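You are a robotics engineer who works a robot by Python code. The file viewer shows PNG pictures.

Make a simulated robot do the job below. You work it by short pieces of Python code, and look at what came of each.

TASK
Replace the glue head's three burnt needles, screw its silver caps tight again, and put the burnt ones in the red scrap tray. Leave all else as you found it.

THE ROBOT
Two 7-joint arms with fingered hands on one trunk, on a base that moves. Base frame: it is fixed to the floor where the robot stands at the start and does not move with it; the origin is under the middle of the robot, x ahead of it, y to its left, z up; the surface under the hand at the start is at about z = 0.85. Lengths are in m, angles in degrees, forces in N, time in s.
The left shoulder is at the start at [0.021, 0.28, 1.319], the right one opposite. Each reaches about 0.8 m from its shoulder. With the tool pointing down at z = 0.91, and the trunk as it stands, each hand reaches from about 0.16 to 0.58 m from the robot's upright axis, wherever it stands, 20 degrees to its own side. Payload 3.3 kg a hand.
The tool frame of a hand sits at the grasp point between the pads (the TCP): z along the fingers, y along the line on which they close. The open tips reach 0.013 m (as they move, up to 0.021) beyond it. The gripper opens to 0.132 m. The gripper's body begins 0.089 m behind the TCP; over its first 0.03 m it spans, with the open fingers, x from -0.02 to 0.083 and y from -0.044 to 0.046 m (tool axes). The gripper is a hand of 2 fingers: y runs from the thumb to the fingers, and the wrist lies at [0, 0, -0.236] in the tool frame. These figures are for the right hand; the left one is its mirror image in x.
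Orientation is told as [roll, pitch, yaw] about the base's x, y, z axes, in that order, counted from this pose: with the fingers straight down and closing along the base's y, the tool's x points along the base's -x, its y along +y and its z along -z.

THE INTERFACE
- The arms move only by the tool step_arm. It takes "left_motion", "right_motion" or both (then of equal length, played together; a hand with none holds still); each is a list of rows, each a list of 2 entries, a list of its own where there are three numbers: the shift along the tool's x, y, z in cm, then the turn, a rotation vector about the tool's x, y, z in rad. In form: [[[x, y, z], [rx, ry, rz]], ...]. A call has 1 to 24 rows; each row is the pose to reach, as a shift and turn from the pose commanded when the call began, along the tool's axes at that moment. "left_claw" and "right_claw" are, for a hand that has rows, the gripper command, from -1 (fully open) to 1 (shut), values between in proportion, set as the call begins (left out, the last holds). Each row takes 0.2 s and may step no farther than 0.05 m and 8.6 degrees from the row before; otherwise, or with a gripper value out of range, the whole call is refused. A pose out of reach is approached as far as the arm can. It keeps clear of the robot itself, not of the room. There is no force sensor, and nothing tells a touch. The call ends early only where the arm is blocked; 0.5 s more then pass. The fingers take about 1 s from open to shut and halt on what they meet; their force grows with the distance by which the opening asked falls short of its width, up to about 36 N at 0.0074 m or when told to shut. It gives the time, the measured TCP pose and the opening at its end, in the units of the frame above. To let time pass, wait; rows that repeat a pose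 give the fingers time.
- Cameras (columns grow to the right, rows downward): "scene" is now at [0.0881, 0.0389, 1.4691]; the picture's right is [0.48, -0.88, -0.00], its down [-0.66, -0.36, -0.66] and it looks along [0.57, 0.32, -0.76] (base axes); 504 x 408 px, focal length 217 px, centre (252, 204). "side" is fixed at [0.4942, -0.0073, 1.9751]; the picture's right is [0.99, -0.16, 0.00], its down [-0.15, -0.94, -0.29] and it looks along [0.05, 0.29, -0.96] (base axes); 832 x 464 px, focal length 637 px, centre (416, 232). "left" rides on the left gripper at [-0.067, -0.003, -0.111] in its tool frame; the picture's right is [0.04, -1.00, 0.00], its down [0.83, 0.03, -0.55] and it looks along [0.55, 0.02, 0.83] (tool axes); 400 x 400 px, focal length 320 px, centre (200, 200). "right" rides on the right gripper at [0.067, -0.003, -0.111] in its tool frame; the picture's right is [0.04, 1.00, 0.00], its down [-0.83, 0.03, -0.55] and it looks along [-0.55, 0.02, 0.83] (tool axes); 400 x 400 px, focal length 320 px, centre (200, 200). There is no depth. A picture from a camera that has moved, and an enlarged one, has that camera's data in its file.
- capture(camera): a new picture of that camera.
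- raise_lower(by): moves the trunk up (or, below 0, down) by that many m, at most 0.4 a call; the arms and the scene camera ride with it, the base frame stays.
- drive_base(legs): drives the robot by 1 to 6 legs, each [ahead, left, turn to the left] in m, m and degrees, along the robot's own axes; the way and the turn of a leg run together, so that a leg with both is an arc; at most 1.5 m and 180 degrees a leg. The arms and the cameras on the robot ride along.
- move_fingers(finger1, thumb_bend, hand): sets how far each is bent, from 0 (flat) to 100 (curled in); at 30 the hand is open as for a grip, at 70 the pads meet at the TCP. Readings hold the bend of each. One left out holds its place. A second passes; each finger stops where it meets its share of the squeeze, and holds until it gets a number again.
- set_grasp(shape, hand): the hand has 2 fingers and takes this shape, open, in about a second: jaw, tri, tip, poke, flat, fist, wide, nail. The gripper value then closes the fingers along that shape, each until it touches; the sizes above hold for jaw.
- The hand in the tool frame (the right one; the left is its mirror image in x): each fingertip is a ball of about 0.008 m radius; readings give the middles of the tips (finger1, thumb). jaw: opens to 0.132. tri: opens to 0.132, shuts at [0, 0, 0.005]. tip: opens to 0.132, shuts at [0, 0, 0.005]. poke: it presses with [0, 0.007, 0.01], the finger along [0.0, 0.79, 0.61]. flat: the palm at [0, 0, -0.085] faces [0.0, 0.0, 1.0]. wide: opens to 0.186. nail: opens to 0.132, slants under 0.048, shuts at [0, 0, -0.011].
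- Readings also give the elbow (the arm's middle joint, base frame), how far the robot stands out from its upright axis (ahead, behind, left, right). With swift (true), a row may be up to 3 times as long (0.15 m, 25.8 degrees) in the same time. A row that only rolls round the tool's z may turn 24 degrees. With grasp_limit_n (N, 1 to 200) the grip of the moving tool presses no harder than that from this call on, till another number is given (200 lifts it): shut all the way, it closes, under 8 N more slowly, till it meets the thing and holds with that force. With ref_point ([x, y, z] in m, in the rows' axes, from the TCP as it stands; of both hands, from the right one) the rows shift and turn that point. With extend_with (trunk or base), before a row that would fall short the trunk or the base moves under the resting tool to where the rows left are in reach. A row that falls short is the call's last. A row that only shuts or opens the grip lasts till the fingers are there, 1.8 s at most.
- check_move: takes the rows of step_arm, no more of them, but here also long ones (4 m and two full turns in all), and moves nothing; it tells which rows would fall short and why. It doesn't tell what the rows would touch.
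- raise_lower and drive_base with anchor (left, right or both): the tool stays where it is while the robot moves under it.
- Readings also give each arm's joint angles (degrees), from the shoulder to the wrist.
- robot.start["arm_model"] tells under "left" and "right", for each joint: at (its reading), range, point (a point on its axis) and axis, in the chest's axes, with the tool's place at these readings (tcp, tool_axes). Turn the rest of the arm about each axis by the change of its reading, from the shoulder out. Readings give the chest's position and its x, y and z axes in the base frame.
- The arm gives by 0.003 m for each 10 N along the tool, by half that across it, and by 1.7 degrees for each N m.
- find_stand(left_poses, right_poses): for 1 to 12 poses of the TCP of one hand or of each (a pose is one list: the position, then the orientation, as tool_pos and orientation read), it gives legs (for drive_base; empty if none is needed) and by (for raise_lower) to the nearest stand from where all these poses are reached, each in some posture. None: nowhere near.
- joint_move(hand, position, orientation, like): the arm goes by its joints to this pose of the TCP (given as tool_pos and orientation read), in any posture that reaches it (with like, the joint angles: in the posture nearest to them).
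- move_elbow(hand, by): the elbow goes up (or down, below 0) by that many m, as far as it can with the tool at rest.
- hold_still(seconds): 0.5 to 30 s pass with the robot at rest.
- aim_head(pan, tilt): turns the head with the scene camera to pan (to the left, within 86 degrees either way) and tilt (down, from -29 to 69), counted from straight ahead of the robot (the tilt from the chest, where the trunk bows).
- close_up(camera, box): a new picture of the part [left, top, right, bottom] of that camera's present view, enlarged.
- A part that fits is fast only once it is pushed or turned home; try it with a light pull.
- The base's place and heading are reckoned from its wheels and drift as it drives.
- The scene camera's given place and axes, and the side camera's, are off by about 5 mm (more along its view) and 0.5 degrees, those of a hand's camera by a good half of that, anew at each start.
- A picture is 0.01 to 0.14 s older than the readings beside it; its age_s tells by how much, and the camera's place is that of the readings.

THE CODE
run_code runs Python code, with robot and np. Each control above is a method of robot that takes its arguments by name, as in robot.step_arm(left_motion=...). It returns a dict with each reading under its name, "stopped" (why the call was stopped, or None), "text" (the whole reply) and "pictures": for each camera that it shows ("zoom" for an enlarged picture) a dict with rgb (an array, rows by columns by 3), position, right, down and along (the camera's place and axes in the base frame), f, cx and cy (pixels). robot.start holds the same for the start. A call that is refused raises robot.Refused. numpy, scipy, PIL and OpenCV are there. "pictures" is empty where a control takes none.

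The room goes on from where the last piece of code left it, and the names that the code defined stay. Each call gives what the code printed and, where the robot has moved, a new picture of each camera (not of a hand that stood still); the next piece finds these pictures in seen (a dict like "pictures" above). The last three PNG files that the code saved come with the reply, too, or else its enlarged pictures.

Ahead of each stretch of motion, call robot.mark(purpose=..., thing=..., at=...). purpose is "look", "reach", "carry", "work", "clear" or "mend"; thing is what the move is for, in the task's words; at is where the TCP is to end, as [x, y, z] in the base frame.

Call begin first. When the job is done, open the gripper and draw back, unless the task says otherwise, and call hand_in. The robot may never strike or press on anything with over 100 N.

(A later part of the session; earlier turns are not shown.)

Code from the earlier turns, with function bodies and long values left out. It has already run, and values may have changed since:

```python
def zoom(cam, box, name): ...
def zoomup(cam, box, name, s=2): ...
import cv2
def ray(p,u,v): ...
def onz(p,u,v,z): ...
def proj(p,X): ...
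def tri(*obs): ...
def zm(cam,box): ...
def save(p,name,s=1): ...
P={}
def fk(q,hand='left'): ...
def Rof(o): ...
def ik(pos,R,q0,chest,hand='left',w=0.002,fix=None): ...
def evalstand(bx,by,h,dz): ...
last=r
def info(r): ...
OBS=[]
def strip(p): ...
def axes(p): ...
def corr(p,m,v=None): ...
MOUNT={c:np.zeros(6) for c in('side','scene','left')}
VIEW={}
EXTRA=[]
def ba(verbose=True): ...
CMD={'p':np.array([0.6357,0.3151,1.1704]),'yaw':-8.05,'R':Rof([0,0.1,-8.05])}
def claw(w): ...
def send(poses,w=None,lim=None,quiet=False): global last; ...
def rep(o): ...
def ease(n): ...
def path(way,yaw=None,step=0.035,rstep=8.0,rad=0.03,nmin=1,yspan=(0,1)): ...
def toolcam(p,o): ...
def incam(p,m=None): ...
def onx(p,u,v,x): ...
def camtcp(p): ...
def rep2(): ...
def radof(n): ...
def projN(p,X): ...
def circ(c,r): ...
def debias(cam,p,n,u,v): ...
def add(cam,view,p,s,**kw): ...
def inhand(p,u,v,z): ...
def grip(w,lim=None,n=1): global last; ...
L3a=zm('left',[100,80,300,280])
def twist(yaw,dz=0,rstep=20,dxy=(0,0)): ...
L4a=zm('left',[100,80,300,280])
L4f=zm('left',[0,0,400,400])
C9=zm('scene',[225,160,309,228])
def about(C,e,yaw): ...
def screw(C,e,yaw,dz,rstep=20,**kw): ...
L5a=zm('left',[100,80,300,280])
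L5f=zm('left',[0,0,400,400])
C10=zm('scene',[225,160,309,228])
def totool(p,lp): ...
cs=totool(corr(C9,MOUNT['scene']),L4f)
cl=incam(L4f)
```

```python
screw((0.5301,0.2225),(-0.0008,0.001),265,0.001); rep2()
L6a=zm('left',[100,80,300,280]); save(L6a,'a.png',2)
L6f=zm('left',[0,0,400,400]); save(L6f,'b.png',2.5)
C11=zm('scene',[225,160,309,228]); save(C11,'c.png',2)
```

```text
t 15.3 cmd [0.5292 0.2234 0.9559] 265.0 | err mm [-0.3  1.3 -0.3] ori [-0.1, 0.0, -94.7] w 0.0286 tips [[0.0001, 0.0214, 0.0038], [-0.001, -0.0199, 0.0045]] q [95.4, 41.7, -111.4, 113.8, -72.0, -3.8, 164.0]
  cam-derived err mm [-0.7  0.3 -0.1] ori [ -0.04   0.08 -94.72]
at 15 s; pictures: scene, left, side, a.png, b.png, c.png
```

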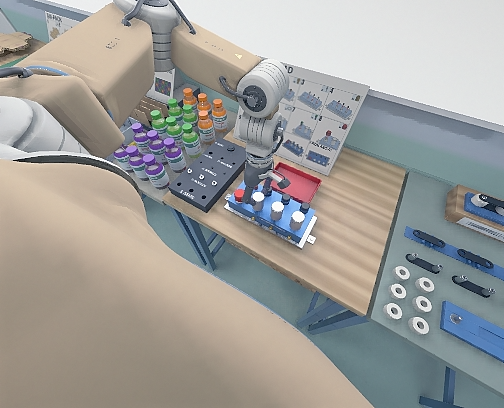

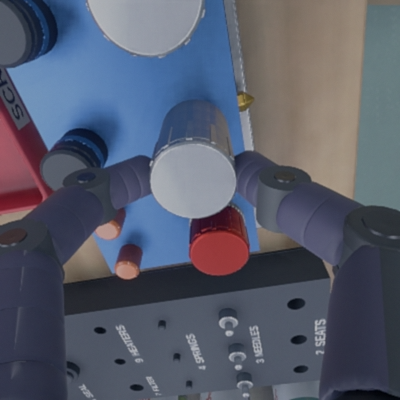

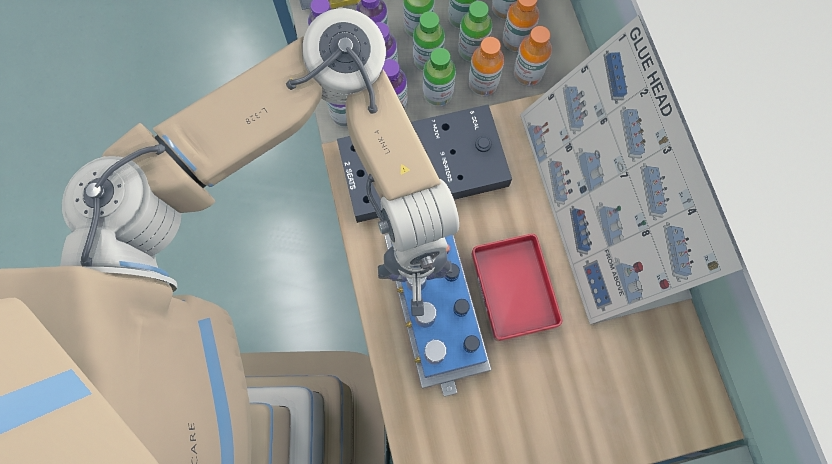

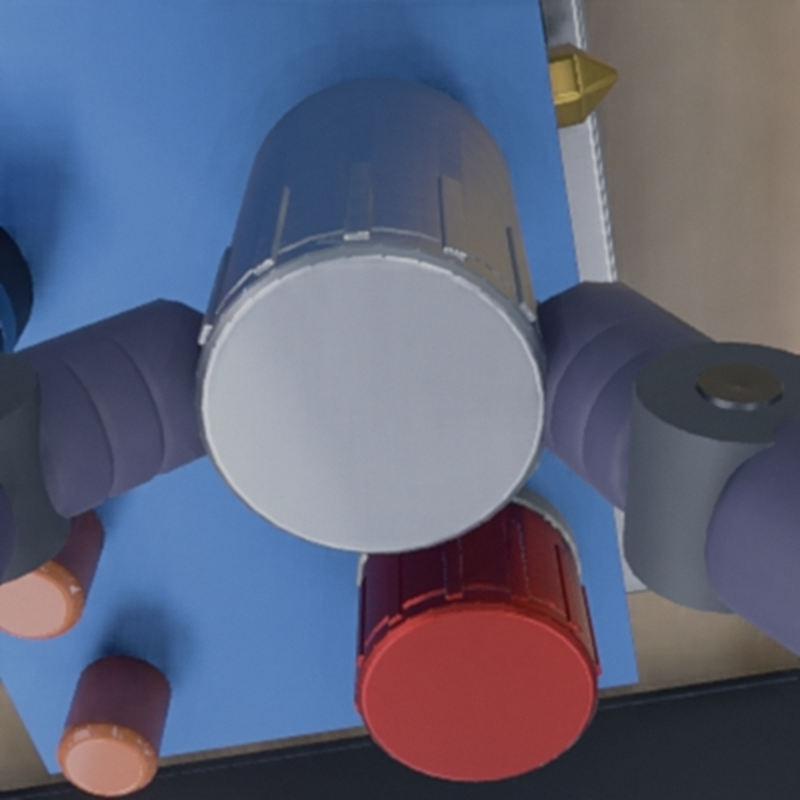

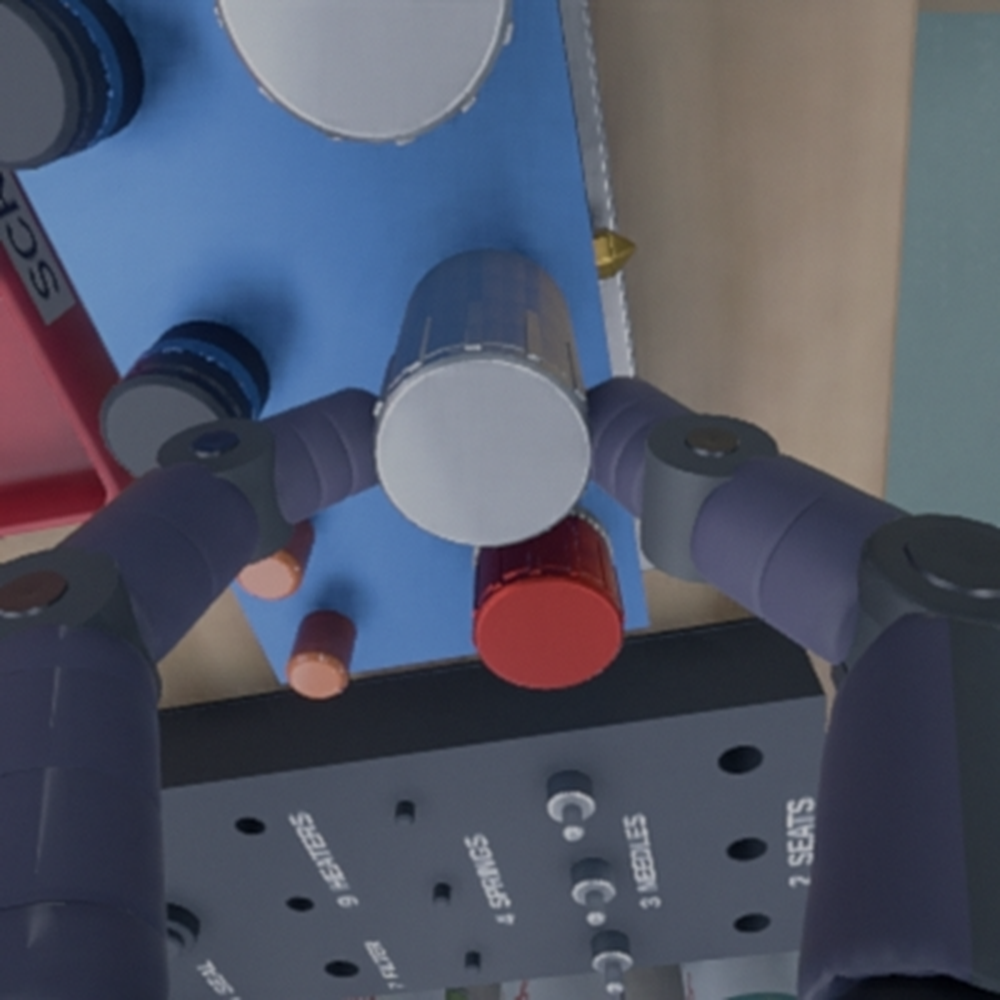

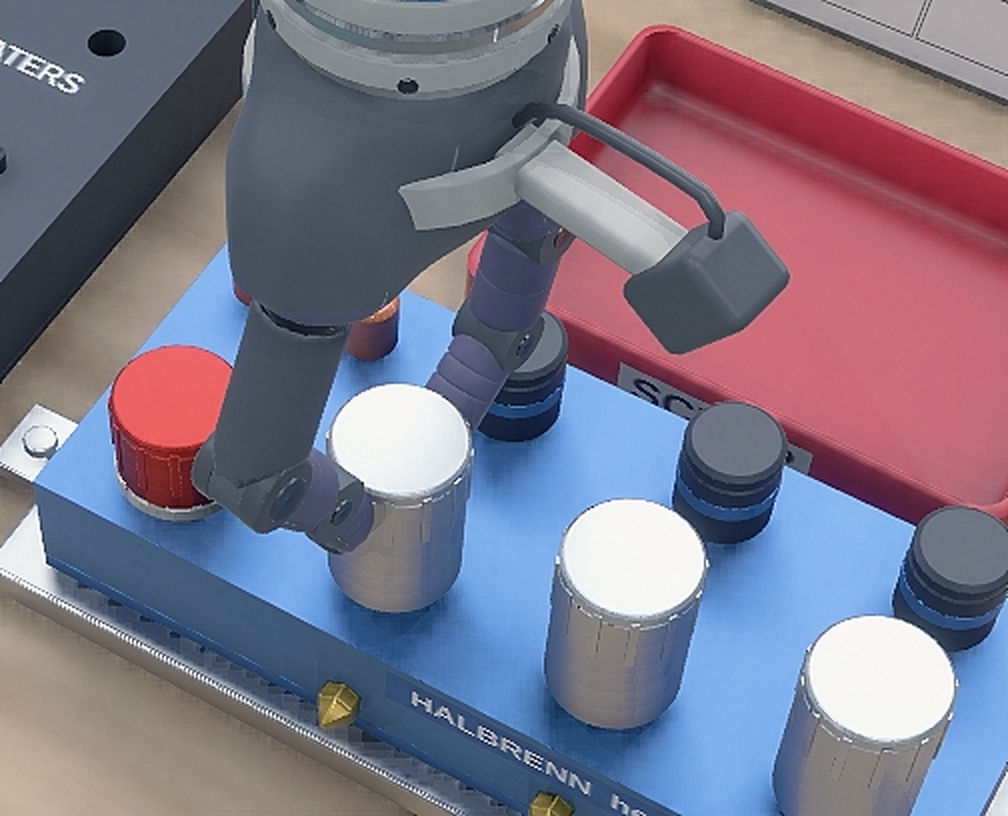

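```python
P['cap1d']=P['cap1']+[0,0,0.002]
add('left','l6',L6a,2,cap1d=(373,404),red=(478,692),or1=(107,764),cornerFL=(638,683))
add('left','l6',L6f,2.5,h3=(740,759),h2=(747,848),h1=(752,922),heat2=(250,826),heat1=(300,904),n3tip=(573,833),n2tip=(596,919),n1tip=(615,989))
EXTRA.append(lambda D,M:(D['cap1d'][:2]-D['cap1'][:2])/0.0005)
send(path([CMD['p']+[0,0,0.005]],nmin=2)); rep2()
L7a=zm('left',[100,80,300,280]); save(L7a,'a.png',2)
C12=zm('scene',[225,160,309,228]); save(C12,'c.png',2)
```

```text
t 15.9 cmd [0.5292 0.2234 0.9609] 265.0 | err mm [-0.8  1.6 -4.1] ori [-0.2, 0.0, -94.9] w 0.0283 tips [[0.0001, 0.0214, 0.0038], [-0.001, -0.0199, 0.0045]] q [95.6, 42.0, -111.3, 114.3, -72.2, -3.7, 164.0]
  cam-derived err mm [-1.1 -0.9 -4.4] ori [ -0.14   0.01 -94.97]
at 16 s; pictures: scene, side, a.png, c.png
```

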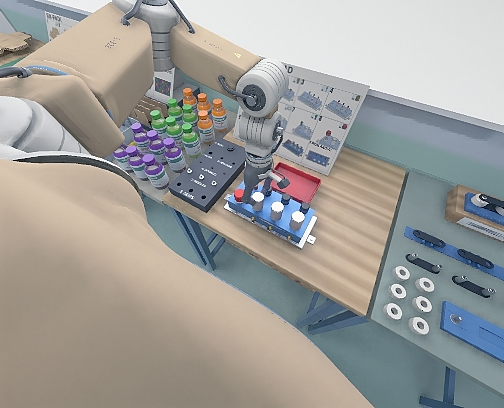

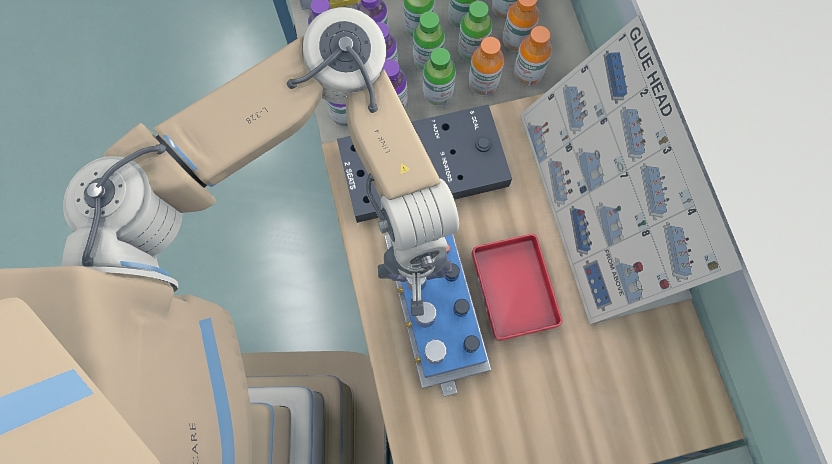

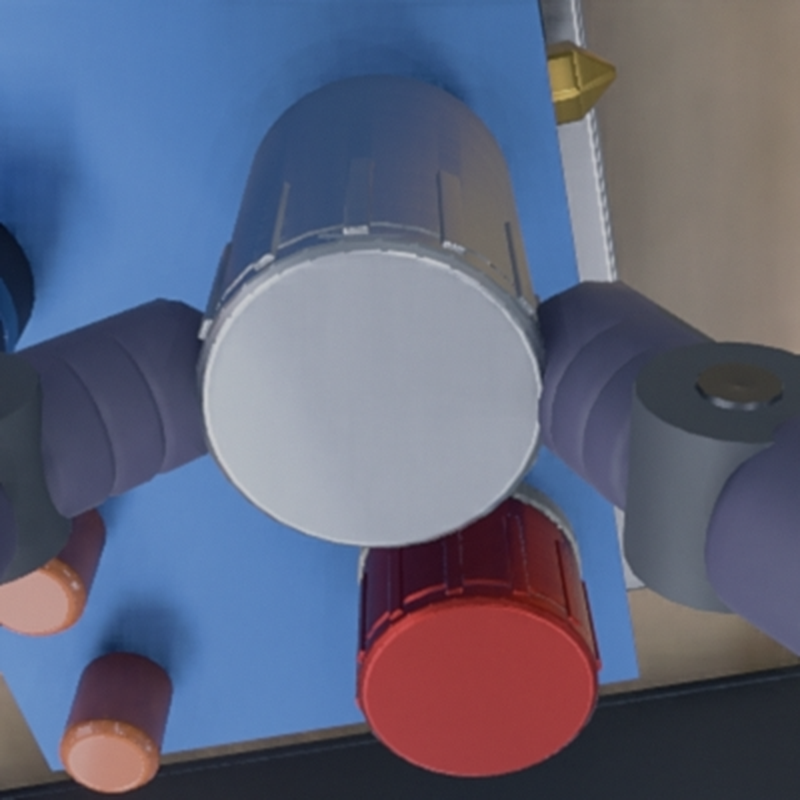

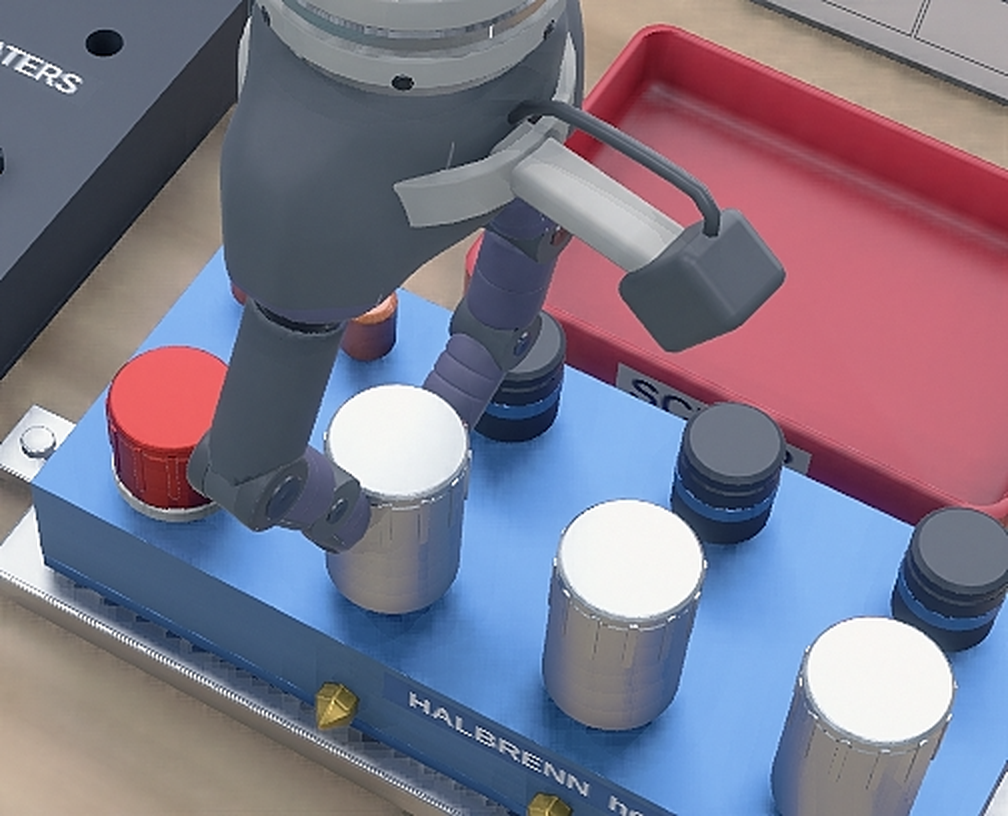

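```python
C1xy=(0.5303,0.2225)
def rewind(C,yaw,z,e=(0,0.0005),w=0.040):
    y0=CMD['yaw']; p0=np.append(about(C,e,y0),z)
    pre=[((CMD['p']+p0)/2,y0),(p0,y0)]
    n=int(np.ceil(1.3*abs(yaw-y0)/23))
    rows=pre+[(np.append(about(C,e,y),z),y) for y in y0+(yaw-y0)*ease(n)]
    return send(rows,w=w)
rewind(C1xy,-65,0.9565); rep2()
L8a=zm('left',[100,80,300,280]); save(L8a,'a.png',2)
L8f=zm('left',[0,0,400,400])
```

```text
t 20.6 cmd [0.5298 0.2223 0.9565] -65.0 | err mm [-1.3  0.4  0.9] ori [0.1, -0.3, -65.0] w 0.0408 tips [[0.0004, 0.0281, 0.0054], [0.0005, -0.028, 0.0045]] q [105.1, 38.0, -126.8, 115.4, -60.0, -1.1, -163.7]
  cam-derived err mm [-0.4 -0.3  0.5] ori [  0.08  -0.36 -65.12]
at 21 s; pictures: scene, left, side, a.png
```

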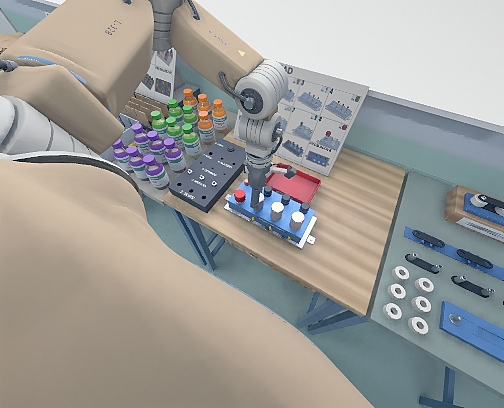

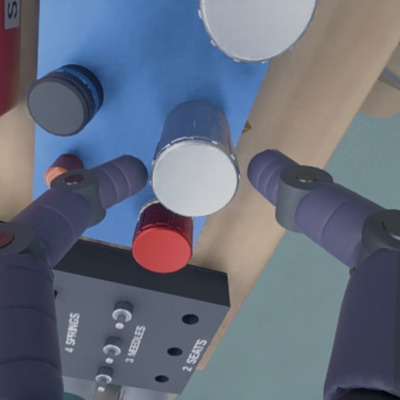

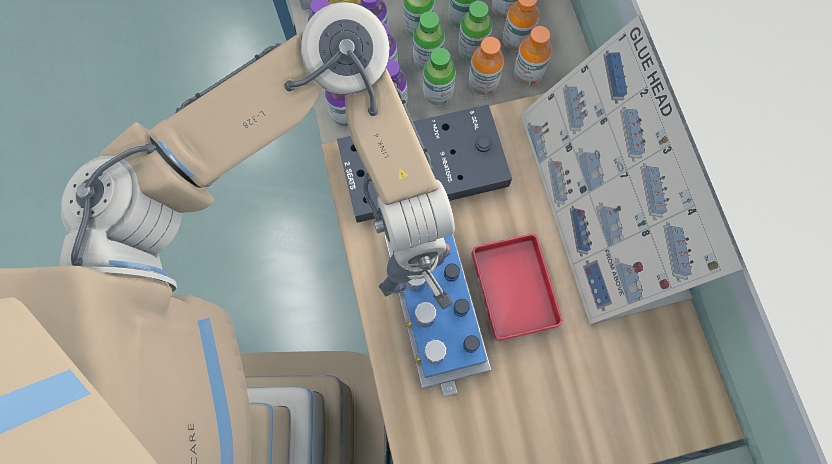

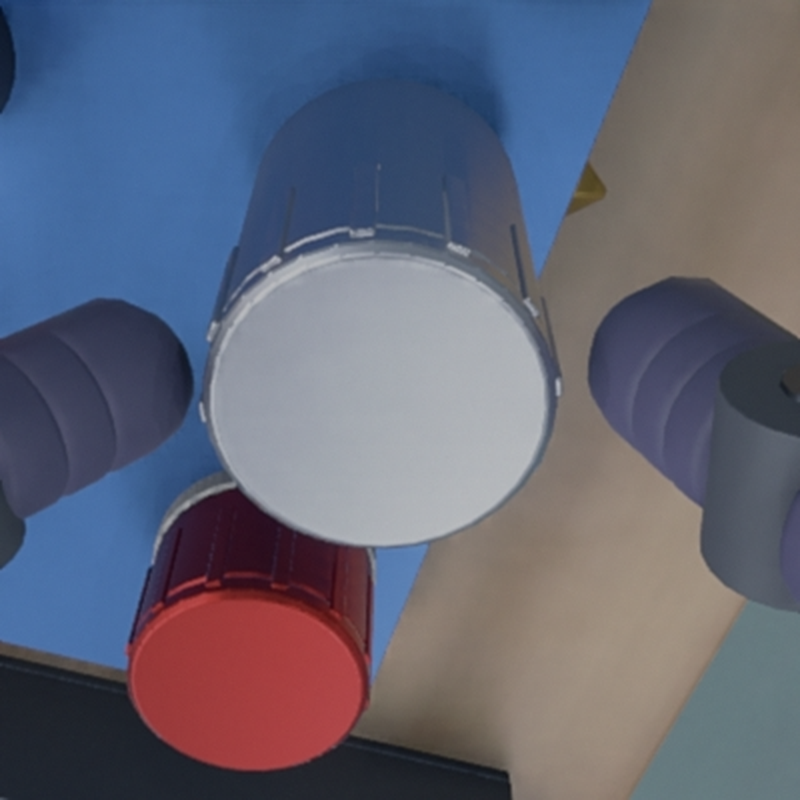

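```python
add('left','l8',L8a,2,cap1d=(381,400),red=(249,683))
grip(0)
EC=(-0.0006,0.001)
shots=[]
for y,dz in [(15,0.004),(95,0.0007)]:
    screw(C1xy,EC,y,dz); t=rep2()
    shots.append((zm('left',[100,80,300,280]),zm('left',[0,0,400,400]),zm('scene',[240,180,290,221])))
    if t[2]-CMD['p'][2]>-0.001 and last['left_tool_pos'][2]-CMD['p'][2]>-0.001: print('free?'); break
save(np.hstack([s[0]['rgb'] for s in shots]),'a.png',1.5)
save(np.hstack([s[2]['rgb'] for s in shots]),'b.png',1.5)
```

```text
t 22.3 cmd [0.5298 0.2223 0.9565] -65.0 | err mm [0.2 0.7 0.8] ori [0.1, -0.2, -64.8] w 0.0293 tips [[0.0007, 0.022, 0.0046], [-0.0005, -0.0203, 0.0044]] q [104.9, 37.9, -126.8, 115.3, -60.0, -1.1, -163.4]
t 24.1 cmd [0.53   0.2214 0.9605] 15.0 | err mm [-0.7  1.4 -2. ] ori [-0.2, -0.1, 15.4] w 0.0291 tips [[0.0007, 0.022, 0.0046], [-0.0005, -0.0203, 0.0044]] q [101.6, 39.5, -120.7, 115.1, -64.9, -2.1, -83.9]
  cam-derived err mm [-1.6  0.7 -2.9] ori [-0.14  0.02 15.3 ]
t 25.6 cmd [0.5313 0.222  0.9612] 95.0 | err mm [ 1.2  0.3 -2.8] ori [0.3, 0.0, 95.3] w 0.0291 tips [[0.0, 0.0221, 0.0055], [-0.0005, -0.0203, 0.0044]] q [97.2, 41.0, -114.0, 113.6, -70.0, -2.8, -6.0]
  cam-derived err mm [-2.  -0.2 -2.7] ori [ 0.32 -0.01 95.17]
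at 26 s; pictures: scene, left, side, a.png, b.png
```

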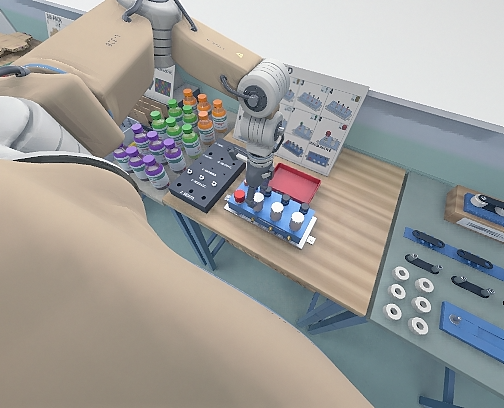

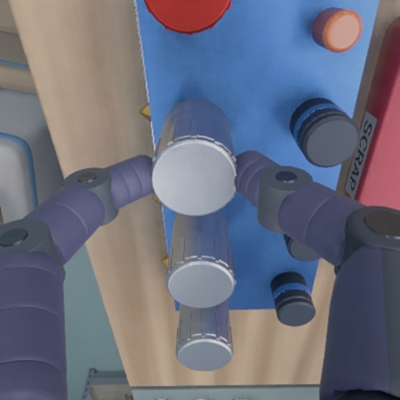

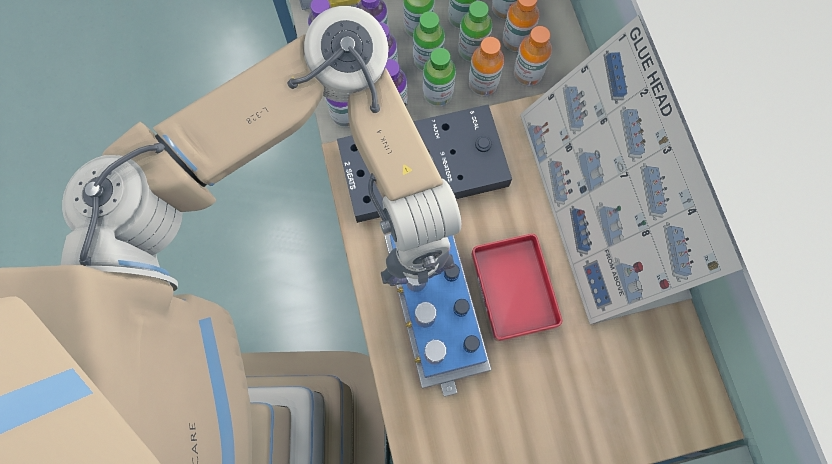

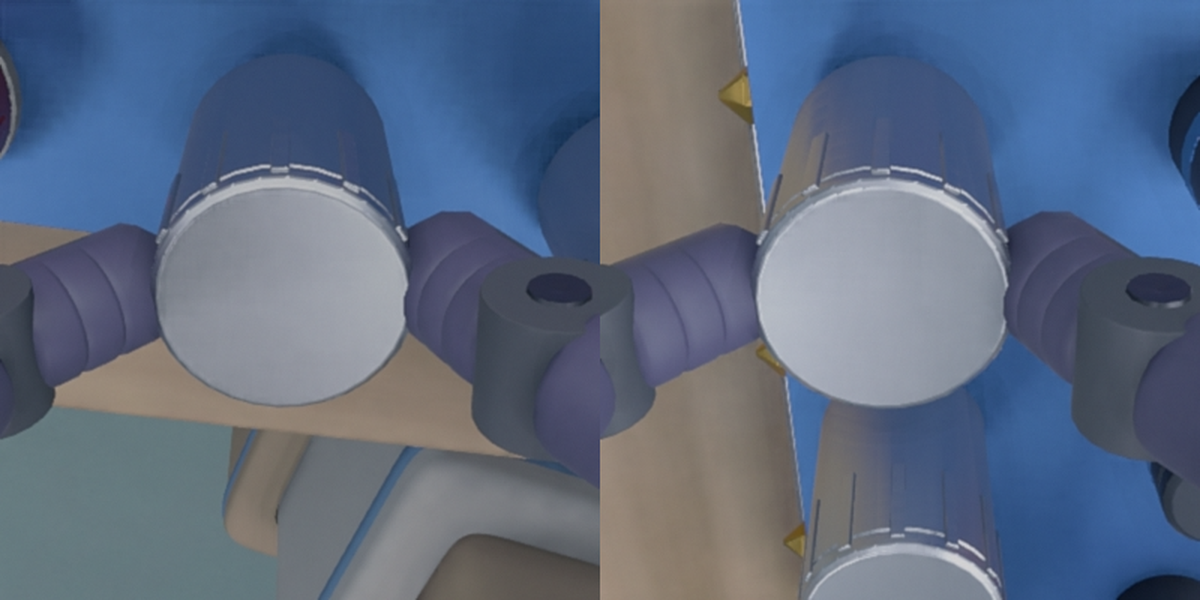

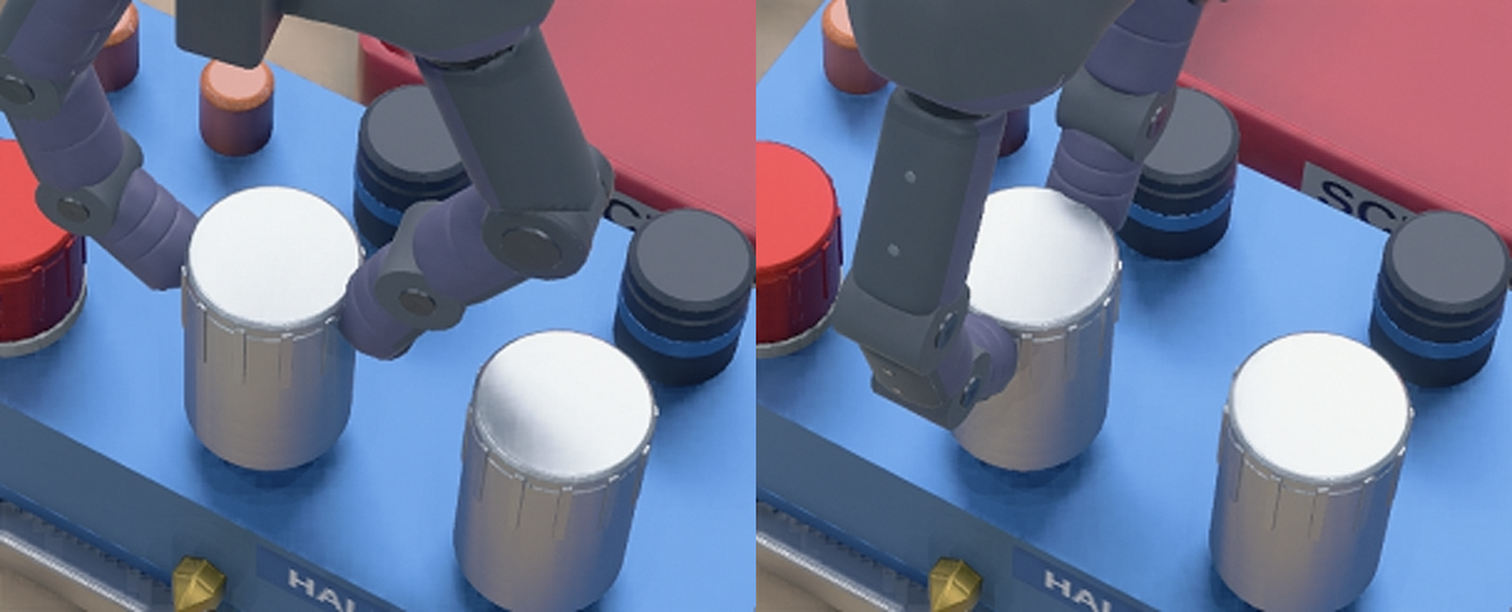

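```python
shots2=[]
for y,dz in [(180,0.0006),(265,0.0006)]:
    screw(C1xy,EC,y,dz); t=rep2()
    shots2.append((zm('left',[100,80,300,280]),zm('left',[0,0,400,400]),zm('scene',[240,180,290,221])))
    if (t[2]+last['left_tool_pos'][2])/2-CMD['p'][2]>-0.001: print('free?'); break
save(np.hstack([s[0]['rgb'] for s in shots2]),'a.png',1.5)
save(np.hstack([s[2]['rgb'] for s in shots2]),'b.png',1.5)
save(shots[1][1],'c.png',2.5)
```

```text
t 27.2 cmd [0.5309 0.2235 0.9618] 180.0 | err mm [-0.4  1.4 -1.7] ori [0.1, -0.1, -179.9] w 0.029 tips [[0.0, 0.0221, 0.0055], [-0.0005, -0.0203, 0.0044]] q [94.6, 42.1, -110.7, 113.5, -72.2, -4.2, 78.2]
  cam-derived err mm [-1.1  0.4 -3.6] ori [   0.16   -0.09 -179.92]
t 28.8 cmd [0.5294 0.2232 0.9624] 265.0 | err mm [-0.1  0.7 -3. ] ori [0.1, -0.1, -95.0] w 0.0286 tips [[0.0, 0.0221, 0.0055], [-0.0005, -0.0203, 0.0044]] q [94.0, 42.4, -109.4, 114.1, -73.3, -4.5, 163.5]
  cam-derived err mm [-0.7  0.8 -3.7] ori [  0.1   -0.09 -95.08]
at 29 s; pictures: scene, left, side, a.png, b.png, c.png
```

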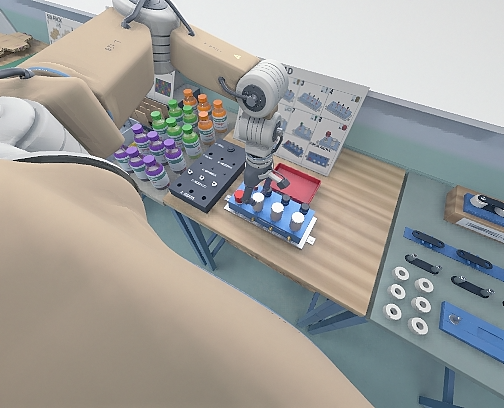

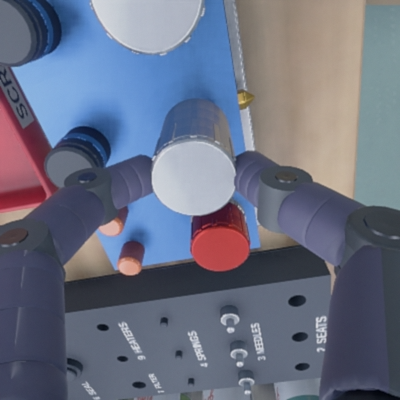

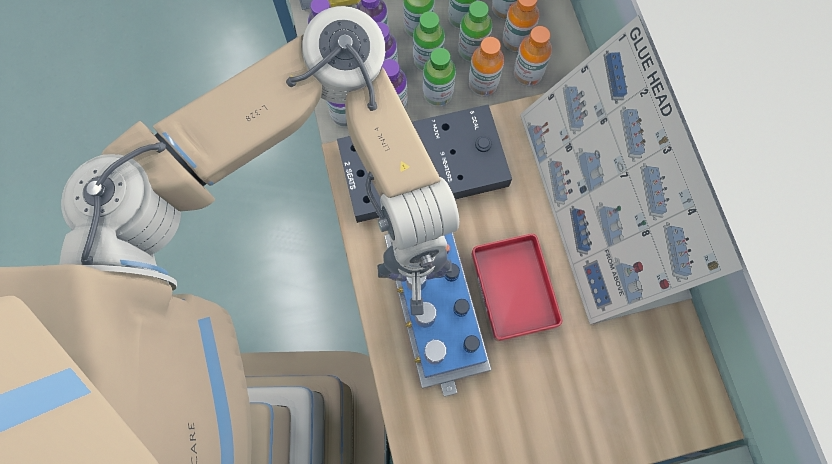

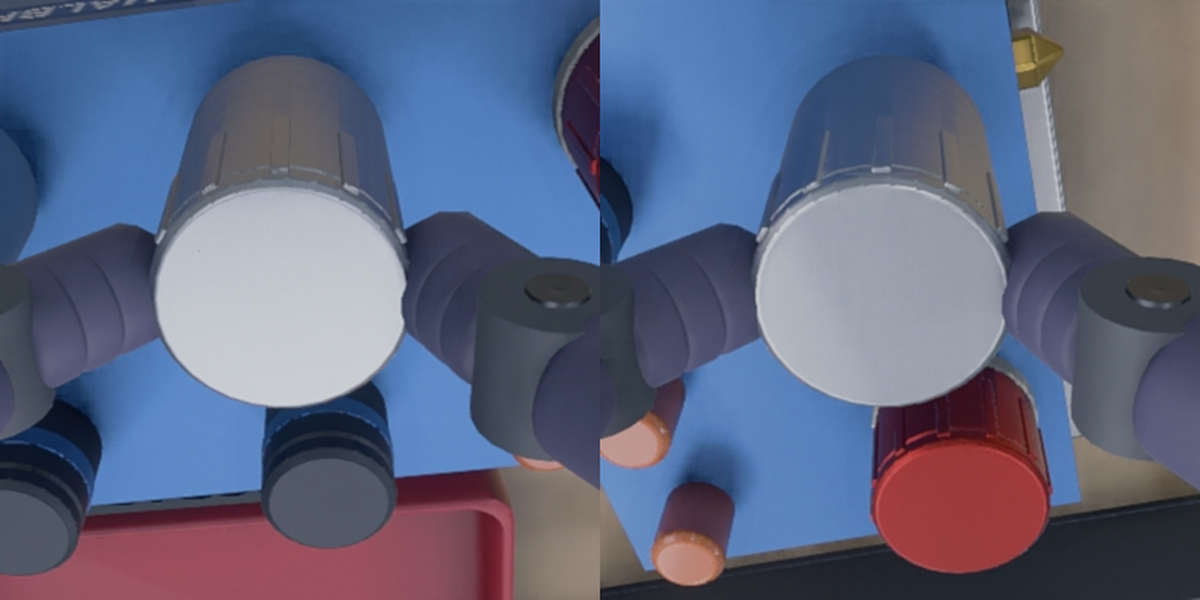

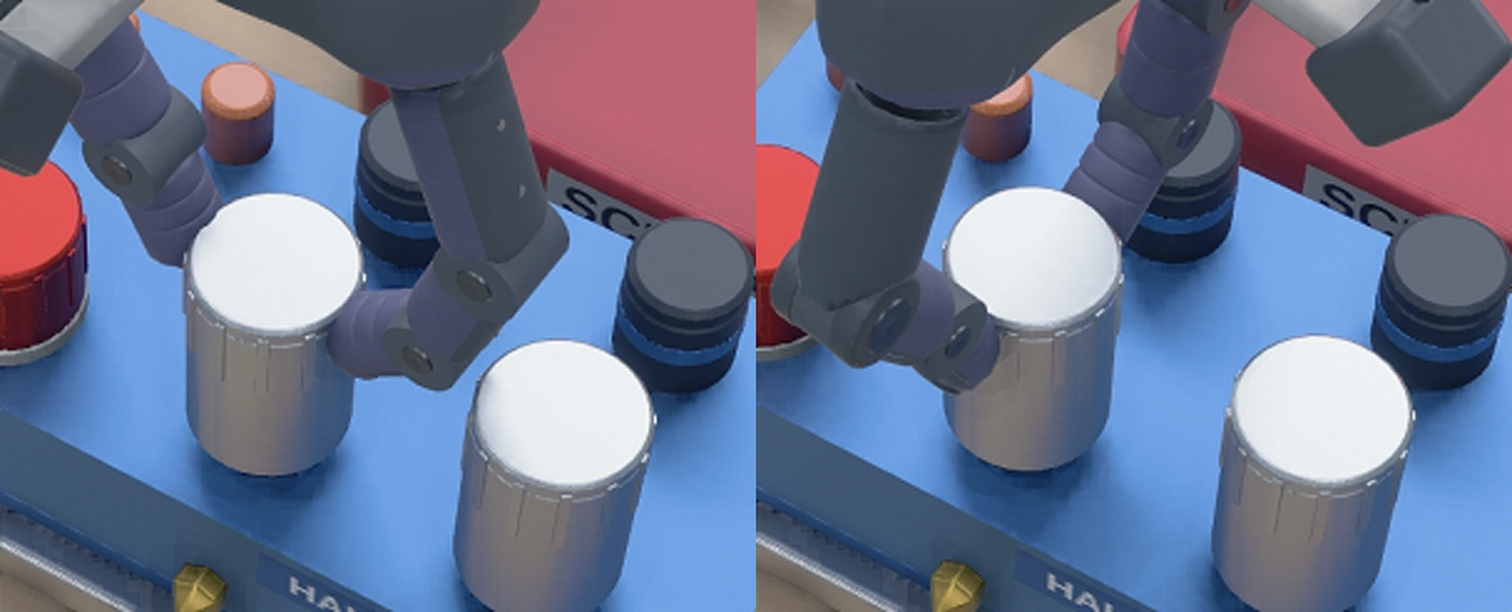

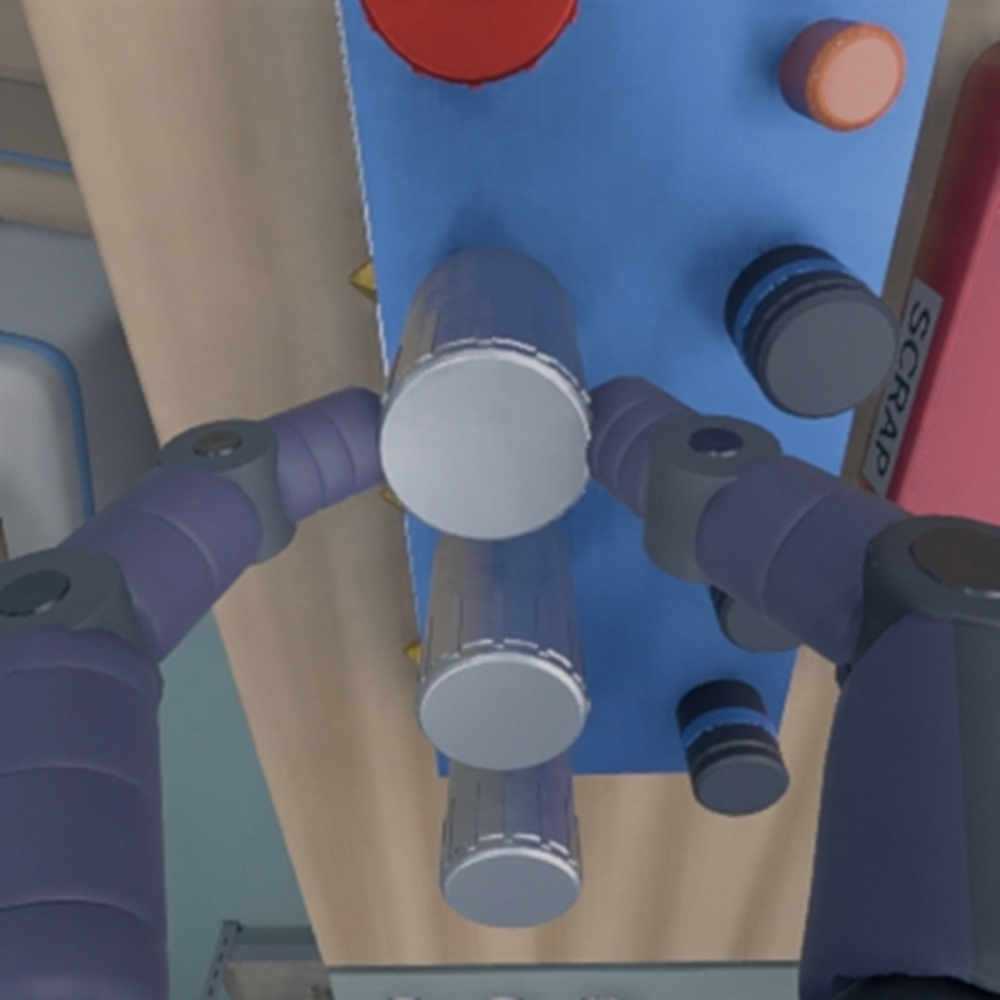

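```python
add('left','l9',shots[1][1],2.5,cap2=(503,714),cap3=(511,890),blk1=(831,355),or2=(861,76),blk3=(740,786))
rewind(C1xy,-65,0.9582)
L10a=zm('left',[100,80,300,280])
grip(0)
shots3=[]
for y,dz in [(15,0.004),(95,0.0007),(180,0.0006),(265,0.0006)]:
    screw(C1xy,EC,y,dz); t=rep2()
    shots3.append((zm('left',[100,80,300,280]),zm('left',[0,0,400,400]),zm('scene',[240,180,290,221])))
    if (t[2]+last['left_tool_pos'][2])/2-CMD['p'][2]>-0.001: print('free?'); break
save(np.hstack([L10a['rgb']]+[s[0]['rgb'] for s in shots3]),'a.png',1)
save(np.hstack([s[2]['rgb'] for s in shots3]),'b.png',1)
```

```text
t 34.1 cmd [0.5298 0.2223 0.9582] -65.0 | err mm [-1.8 -0.7  1.6] ori [0.3, 0.3, -64.7] w 0.0398 tips [[-0.0001, 0.0282, 0.0059], [0.0007, -0.0284, 0.0047]] q [106.0, 36.6, -128.2, 115.1, -59.2, -0.4, -162.6]
t 35.4 cmd [0.5298 0.2223 0.9582] -65.0 | err mm [0.3 0.6 0.2] ori [0.3, -0.1, -64.9] w 0.0289 tips [[-0.0005, 0.0221, 0.0051], [0.0, -0.0198, 0.004]] q [105.9, 37.1, -128.3, 115.6, -58.9, -1.0, -162.8]
t 37.0 cmd [0.53   0.2214 0.9622] 15.0 | err mm [ 0.5  0.7 -2. ] ori [0.2, -0.2, 14.9] w 0.0286 tips [[-0.0005, 0.0221, 0.0051], [0.0, -0.0198, 0.004]] q [100.2, 39.9, -118.1, 114.7, -67.2, -2.3, -84.6]
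  cam-derived err mm [ 0.3  0.6 -3.8] ori [ 0.31 -0.02 14.9 ]
t 38.6 cmd [0.5313 0.222  0.9629] 95.0 | err mm [-1.5  1.4 -2.7] ori [0.2, -0.1, 95.2] w 0.0289 tips [[-0.0005, 0.0221, 0.0051], [-0.0004, -0.0214, 0.0048]] q [95.3, 41.6, -111.0, 113.5, -72.3, -3.5, -6.2]
  cam-derived err mm [-2.   0.4 -4.2] ori [ 0.31 -0.09 95.19]
t 40.3 cmd [0.5309 0.2235 0.9635] 180.0 | err mm [-2.8  0.3 -3.3] ori [-0.1, 0.1, -180.0] w 0.0284 tips [[-0.0005, 0.0221, 0.0051], [-0.0006, -0.02, 0.004]] q [97.5, 41.3, -114.2, 114.4, -70.0, -3.2, 79.4]
  cam-derived err mm [-1.2 -0.6 -4.1] ori [ -0.01   0.11 179.92]
t 42.0 cmd [0.5294 0.2232 0.9641] 265.0 | err mm [ 1.3 -0.3 -3.3] ori [0.3, -0.1, -94.9] w 0.0284 tips [[-0.0005, 0.0221, 0.0051], [-0.0006, -0.02, 0.004]] q [96.0, 42.2, -111.0, 114.9, -72.4, -3.7, 164.4]
  cam-derived err mm [-0.5 -0.7 -3.3] ori [  0.32  -0.11 -94.91]
at 42 s; pictures: scene, side, a.png
```

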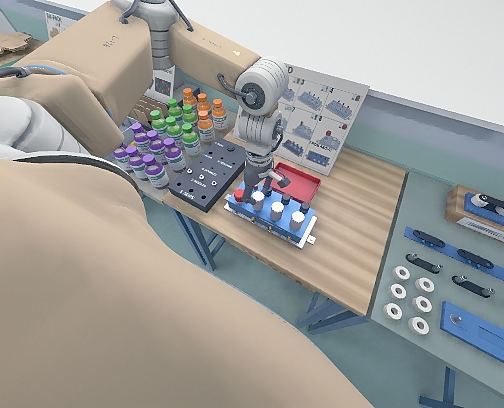

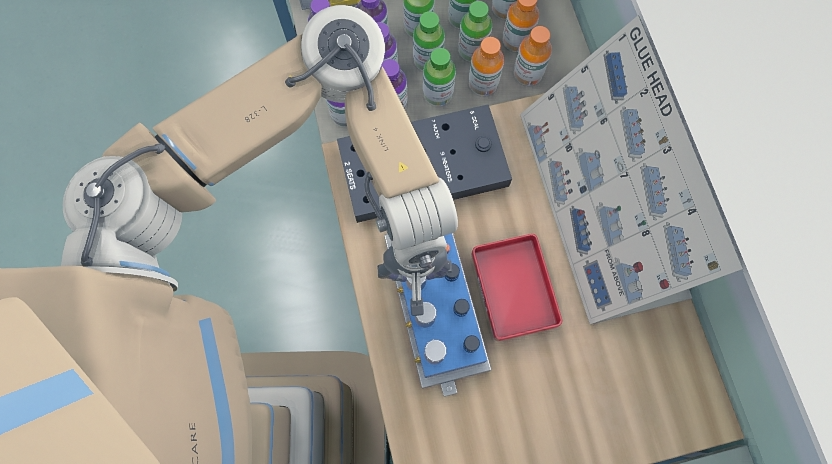

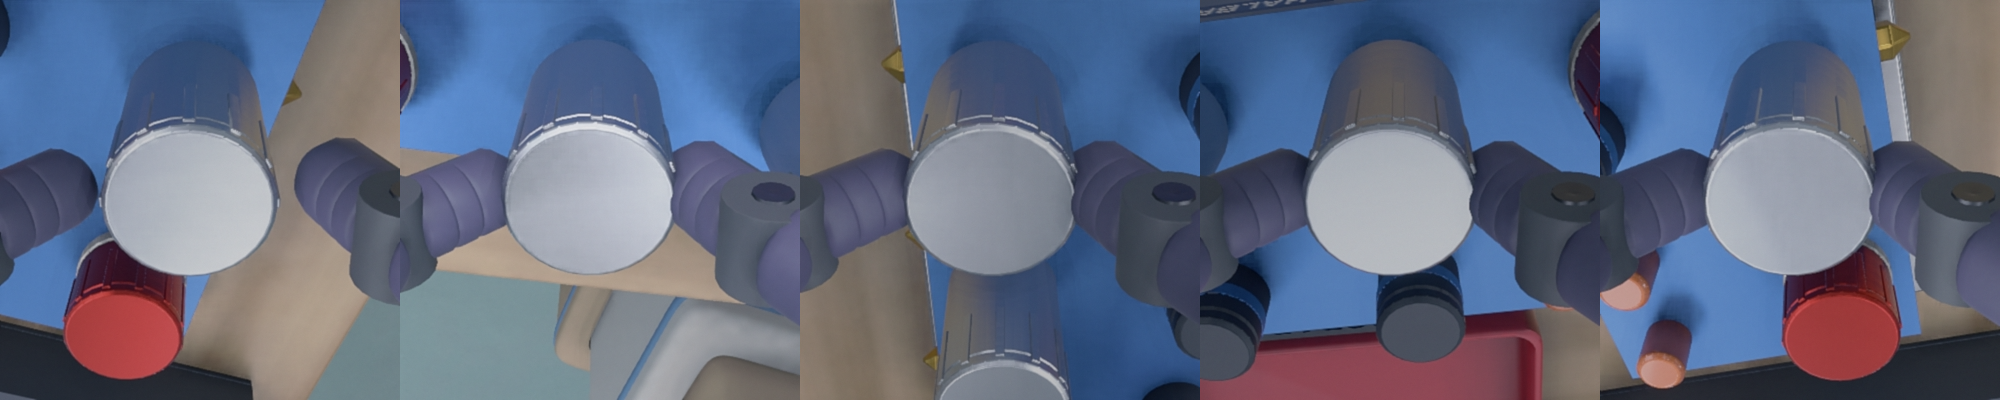

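```python
C13=zm('scene',[225,160,309,228])
def align(ref,im,box):
    g0=cv2.cvtColor(ref,cv2.COLOR_RGB2GRAY).astype(np.float32); g1=cv2.cvtColor(im,cv2.COLOR_RGB2GRAY).astype(np.float32)
    x0,y0,x1,y1=box; t=g0[y0:y1,x0:x1]; m=14
    X0,Y0=max(x0-m,0),max(y0-m,0)
    r=cv2.matchTemplate(g1[Y0:y1+m,X0:x1+m],t,cv2.TM_CCOEFF_NORMED); _,mx,_,(i,j)=cv2.minMaxLoc(r)
    def sub(a,b,c): return 0.5*(a-c)/(a-2*b+c)
    dx=sub(*r[j,i-1:i+2]) if 0<i<r.shape[1]-1 else 0; dy=sub(*r[j-1:j+2,i]) if 0<j<r.shape[0]-1 else 0
    return np.array([X0+i+dx-x0,Y0+j+dy-y0]),round(mx,2)
for nm,im in [('C9',C9),('C10',C10),('C11',C11),('C12',C12),('C13',C13)]:
    a=align(C12['rgb'],im['rgb'],(265,240,365,375)); b=align(C12['rgb'],im['rgb'],(185,280,240,320))
    print(nm,a,b,b[0]-a[0])
Z=zm('scene',[244,186,274,216]); save(Z,'a.png',2)
save(np.hstack([C11['rgb'][150:350,100:380],C13['rgb'][150:350,100:380]]),'b.png',3)
save(np.hstack([L7a['rgb'],shots2[1][0]['rgb'],shots3[3][0]['rgb']]),'c.png',1.5)
```

```text
C9 (array([-0.9377,  1.1191], dtype=float32), 0.97) (array([-0.8525,  2.1186], dtype=float32), 0.97) [0.0852 0.9995]
C10 (array([0.3952, 0.6186], dtype=float32), 0.95) (array([-0.2236,  1.3823], dtype=float32), 0.84) [-0.6189  0.7637]
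C11 (array([ 1.0232, -0.551 ], dtype=float32), 0.99) (array([ 0.8951, -0.4375], dtype=float32), 0.98) [-0.1281  0.1136]
C12 (array([0.0017, 0.001 ], dtype=float32), 1.0) (array([ 0.0087, -0.0025], dtype=float32), 1.0) [ 0.0069 -0.0035]
C13 (array([0.1033, 0.1929], dtype=float32), 0.99) (array([ 0.5737, -3.925 ], dtype=float32), 0.96) [ 0.4705 -4.1179]
at 42 s; pictures: a.png, b.png, c.png
```

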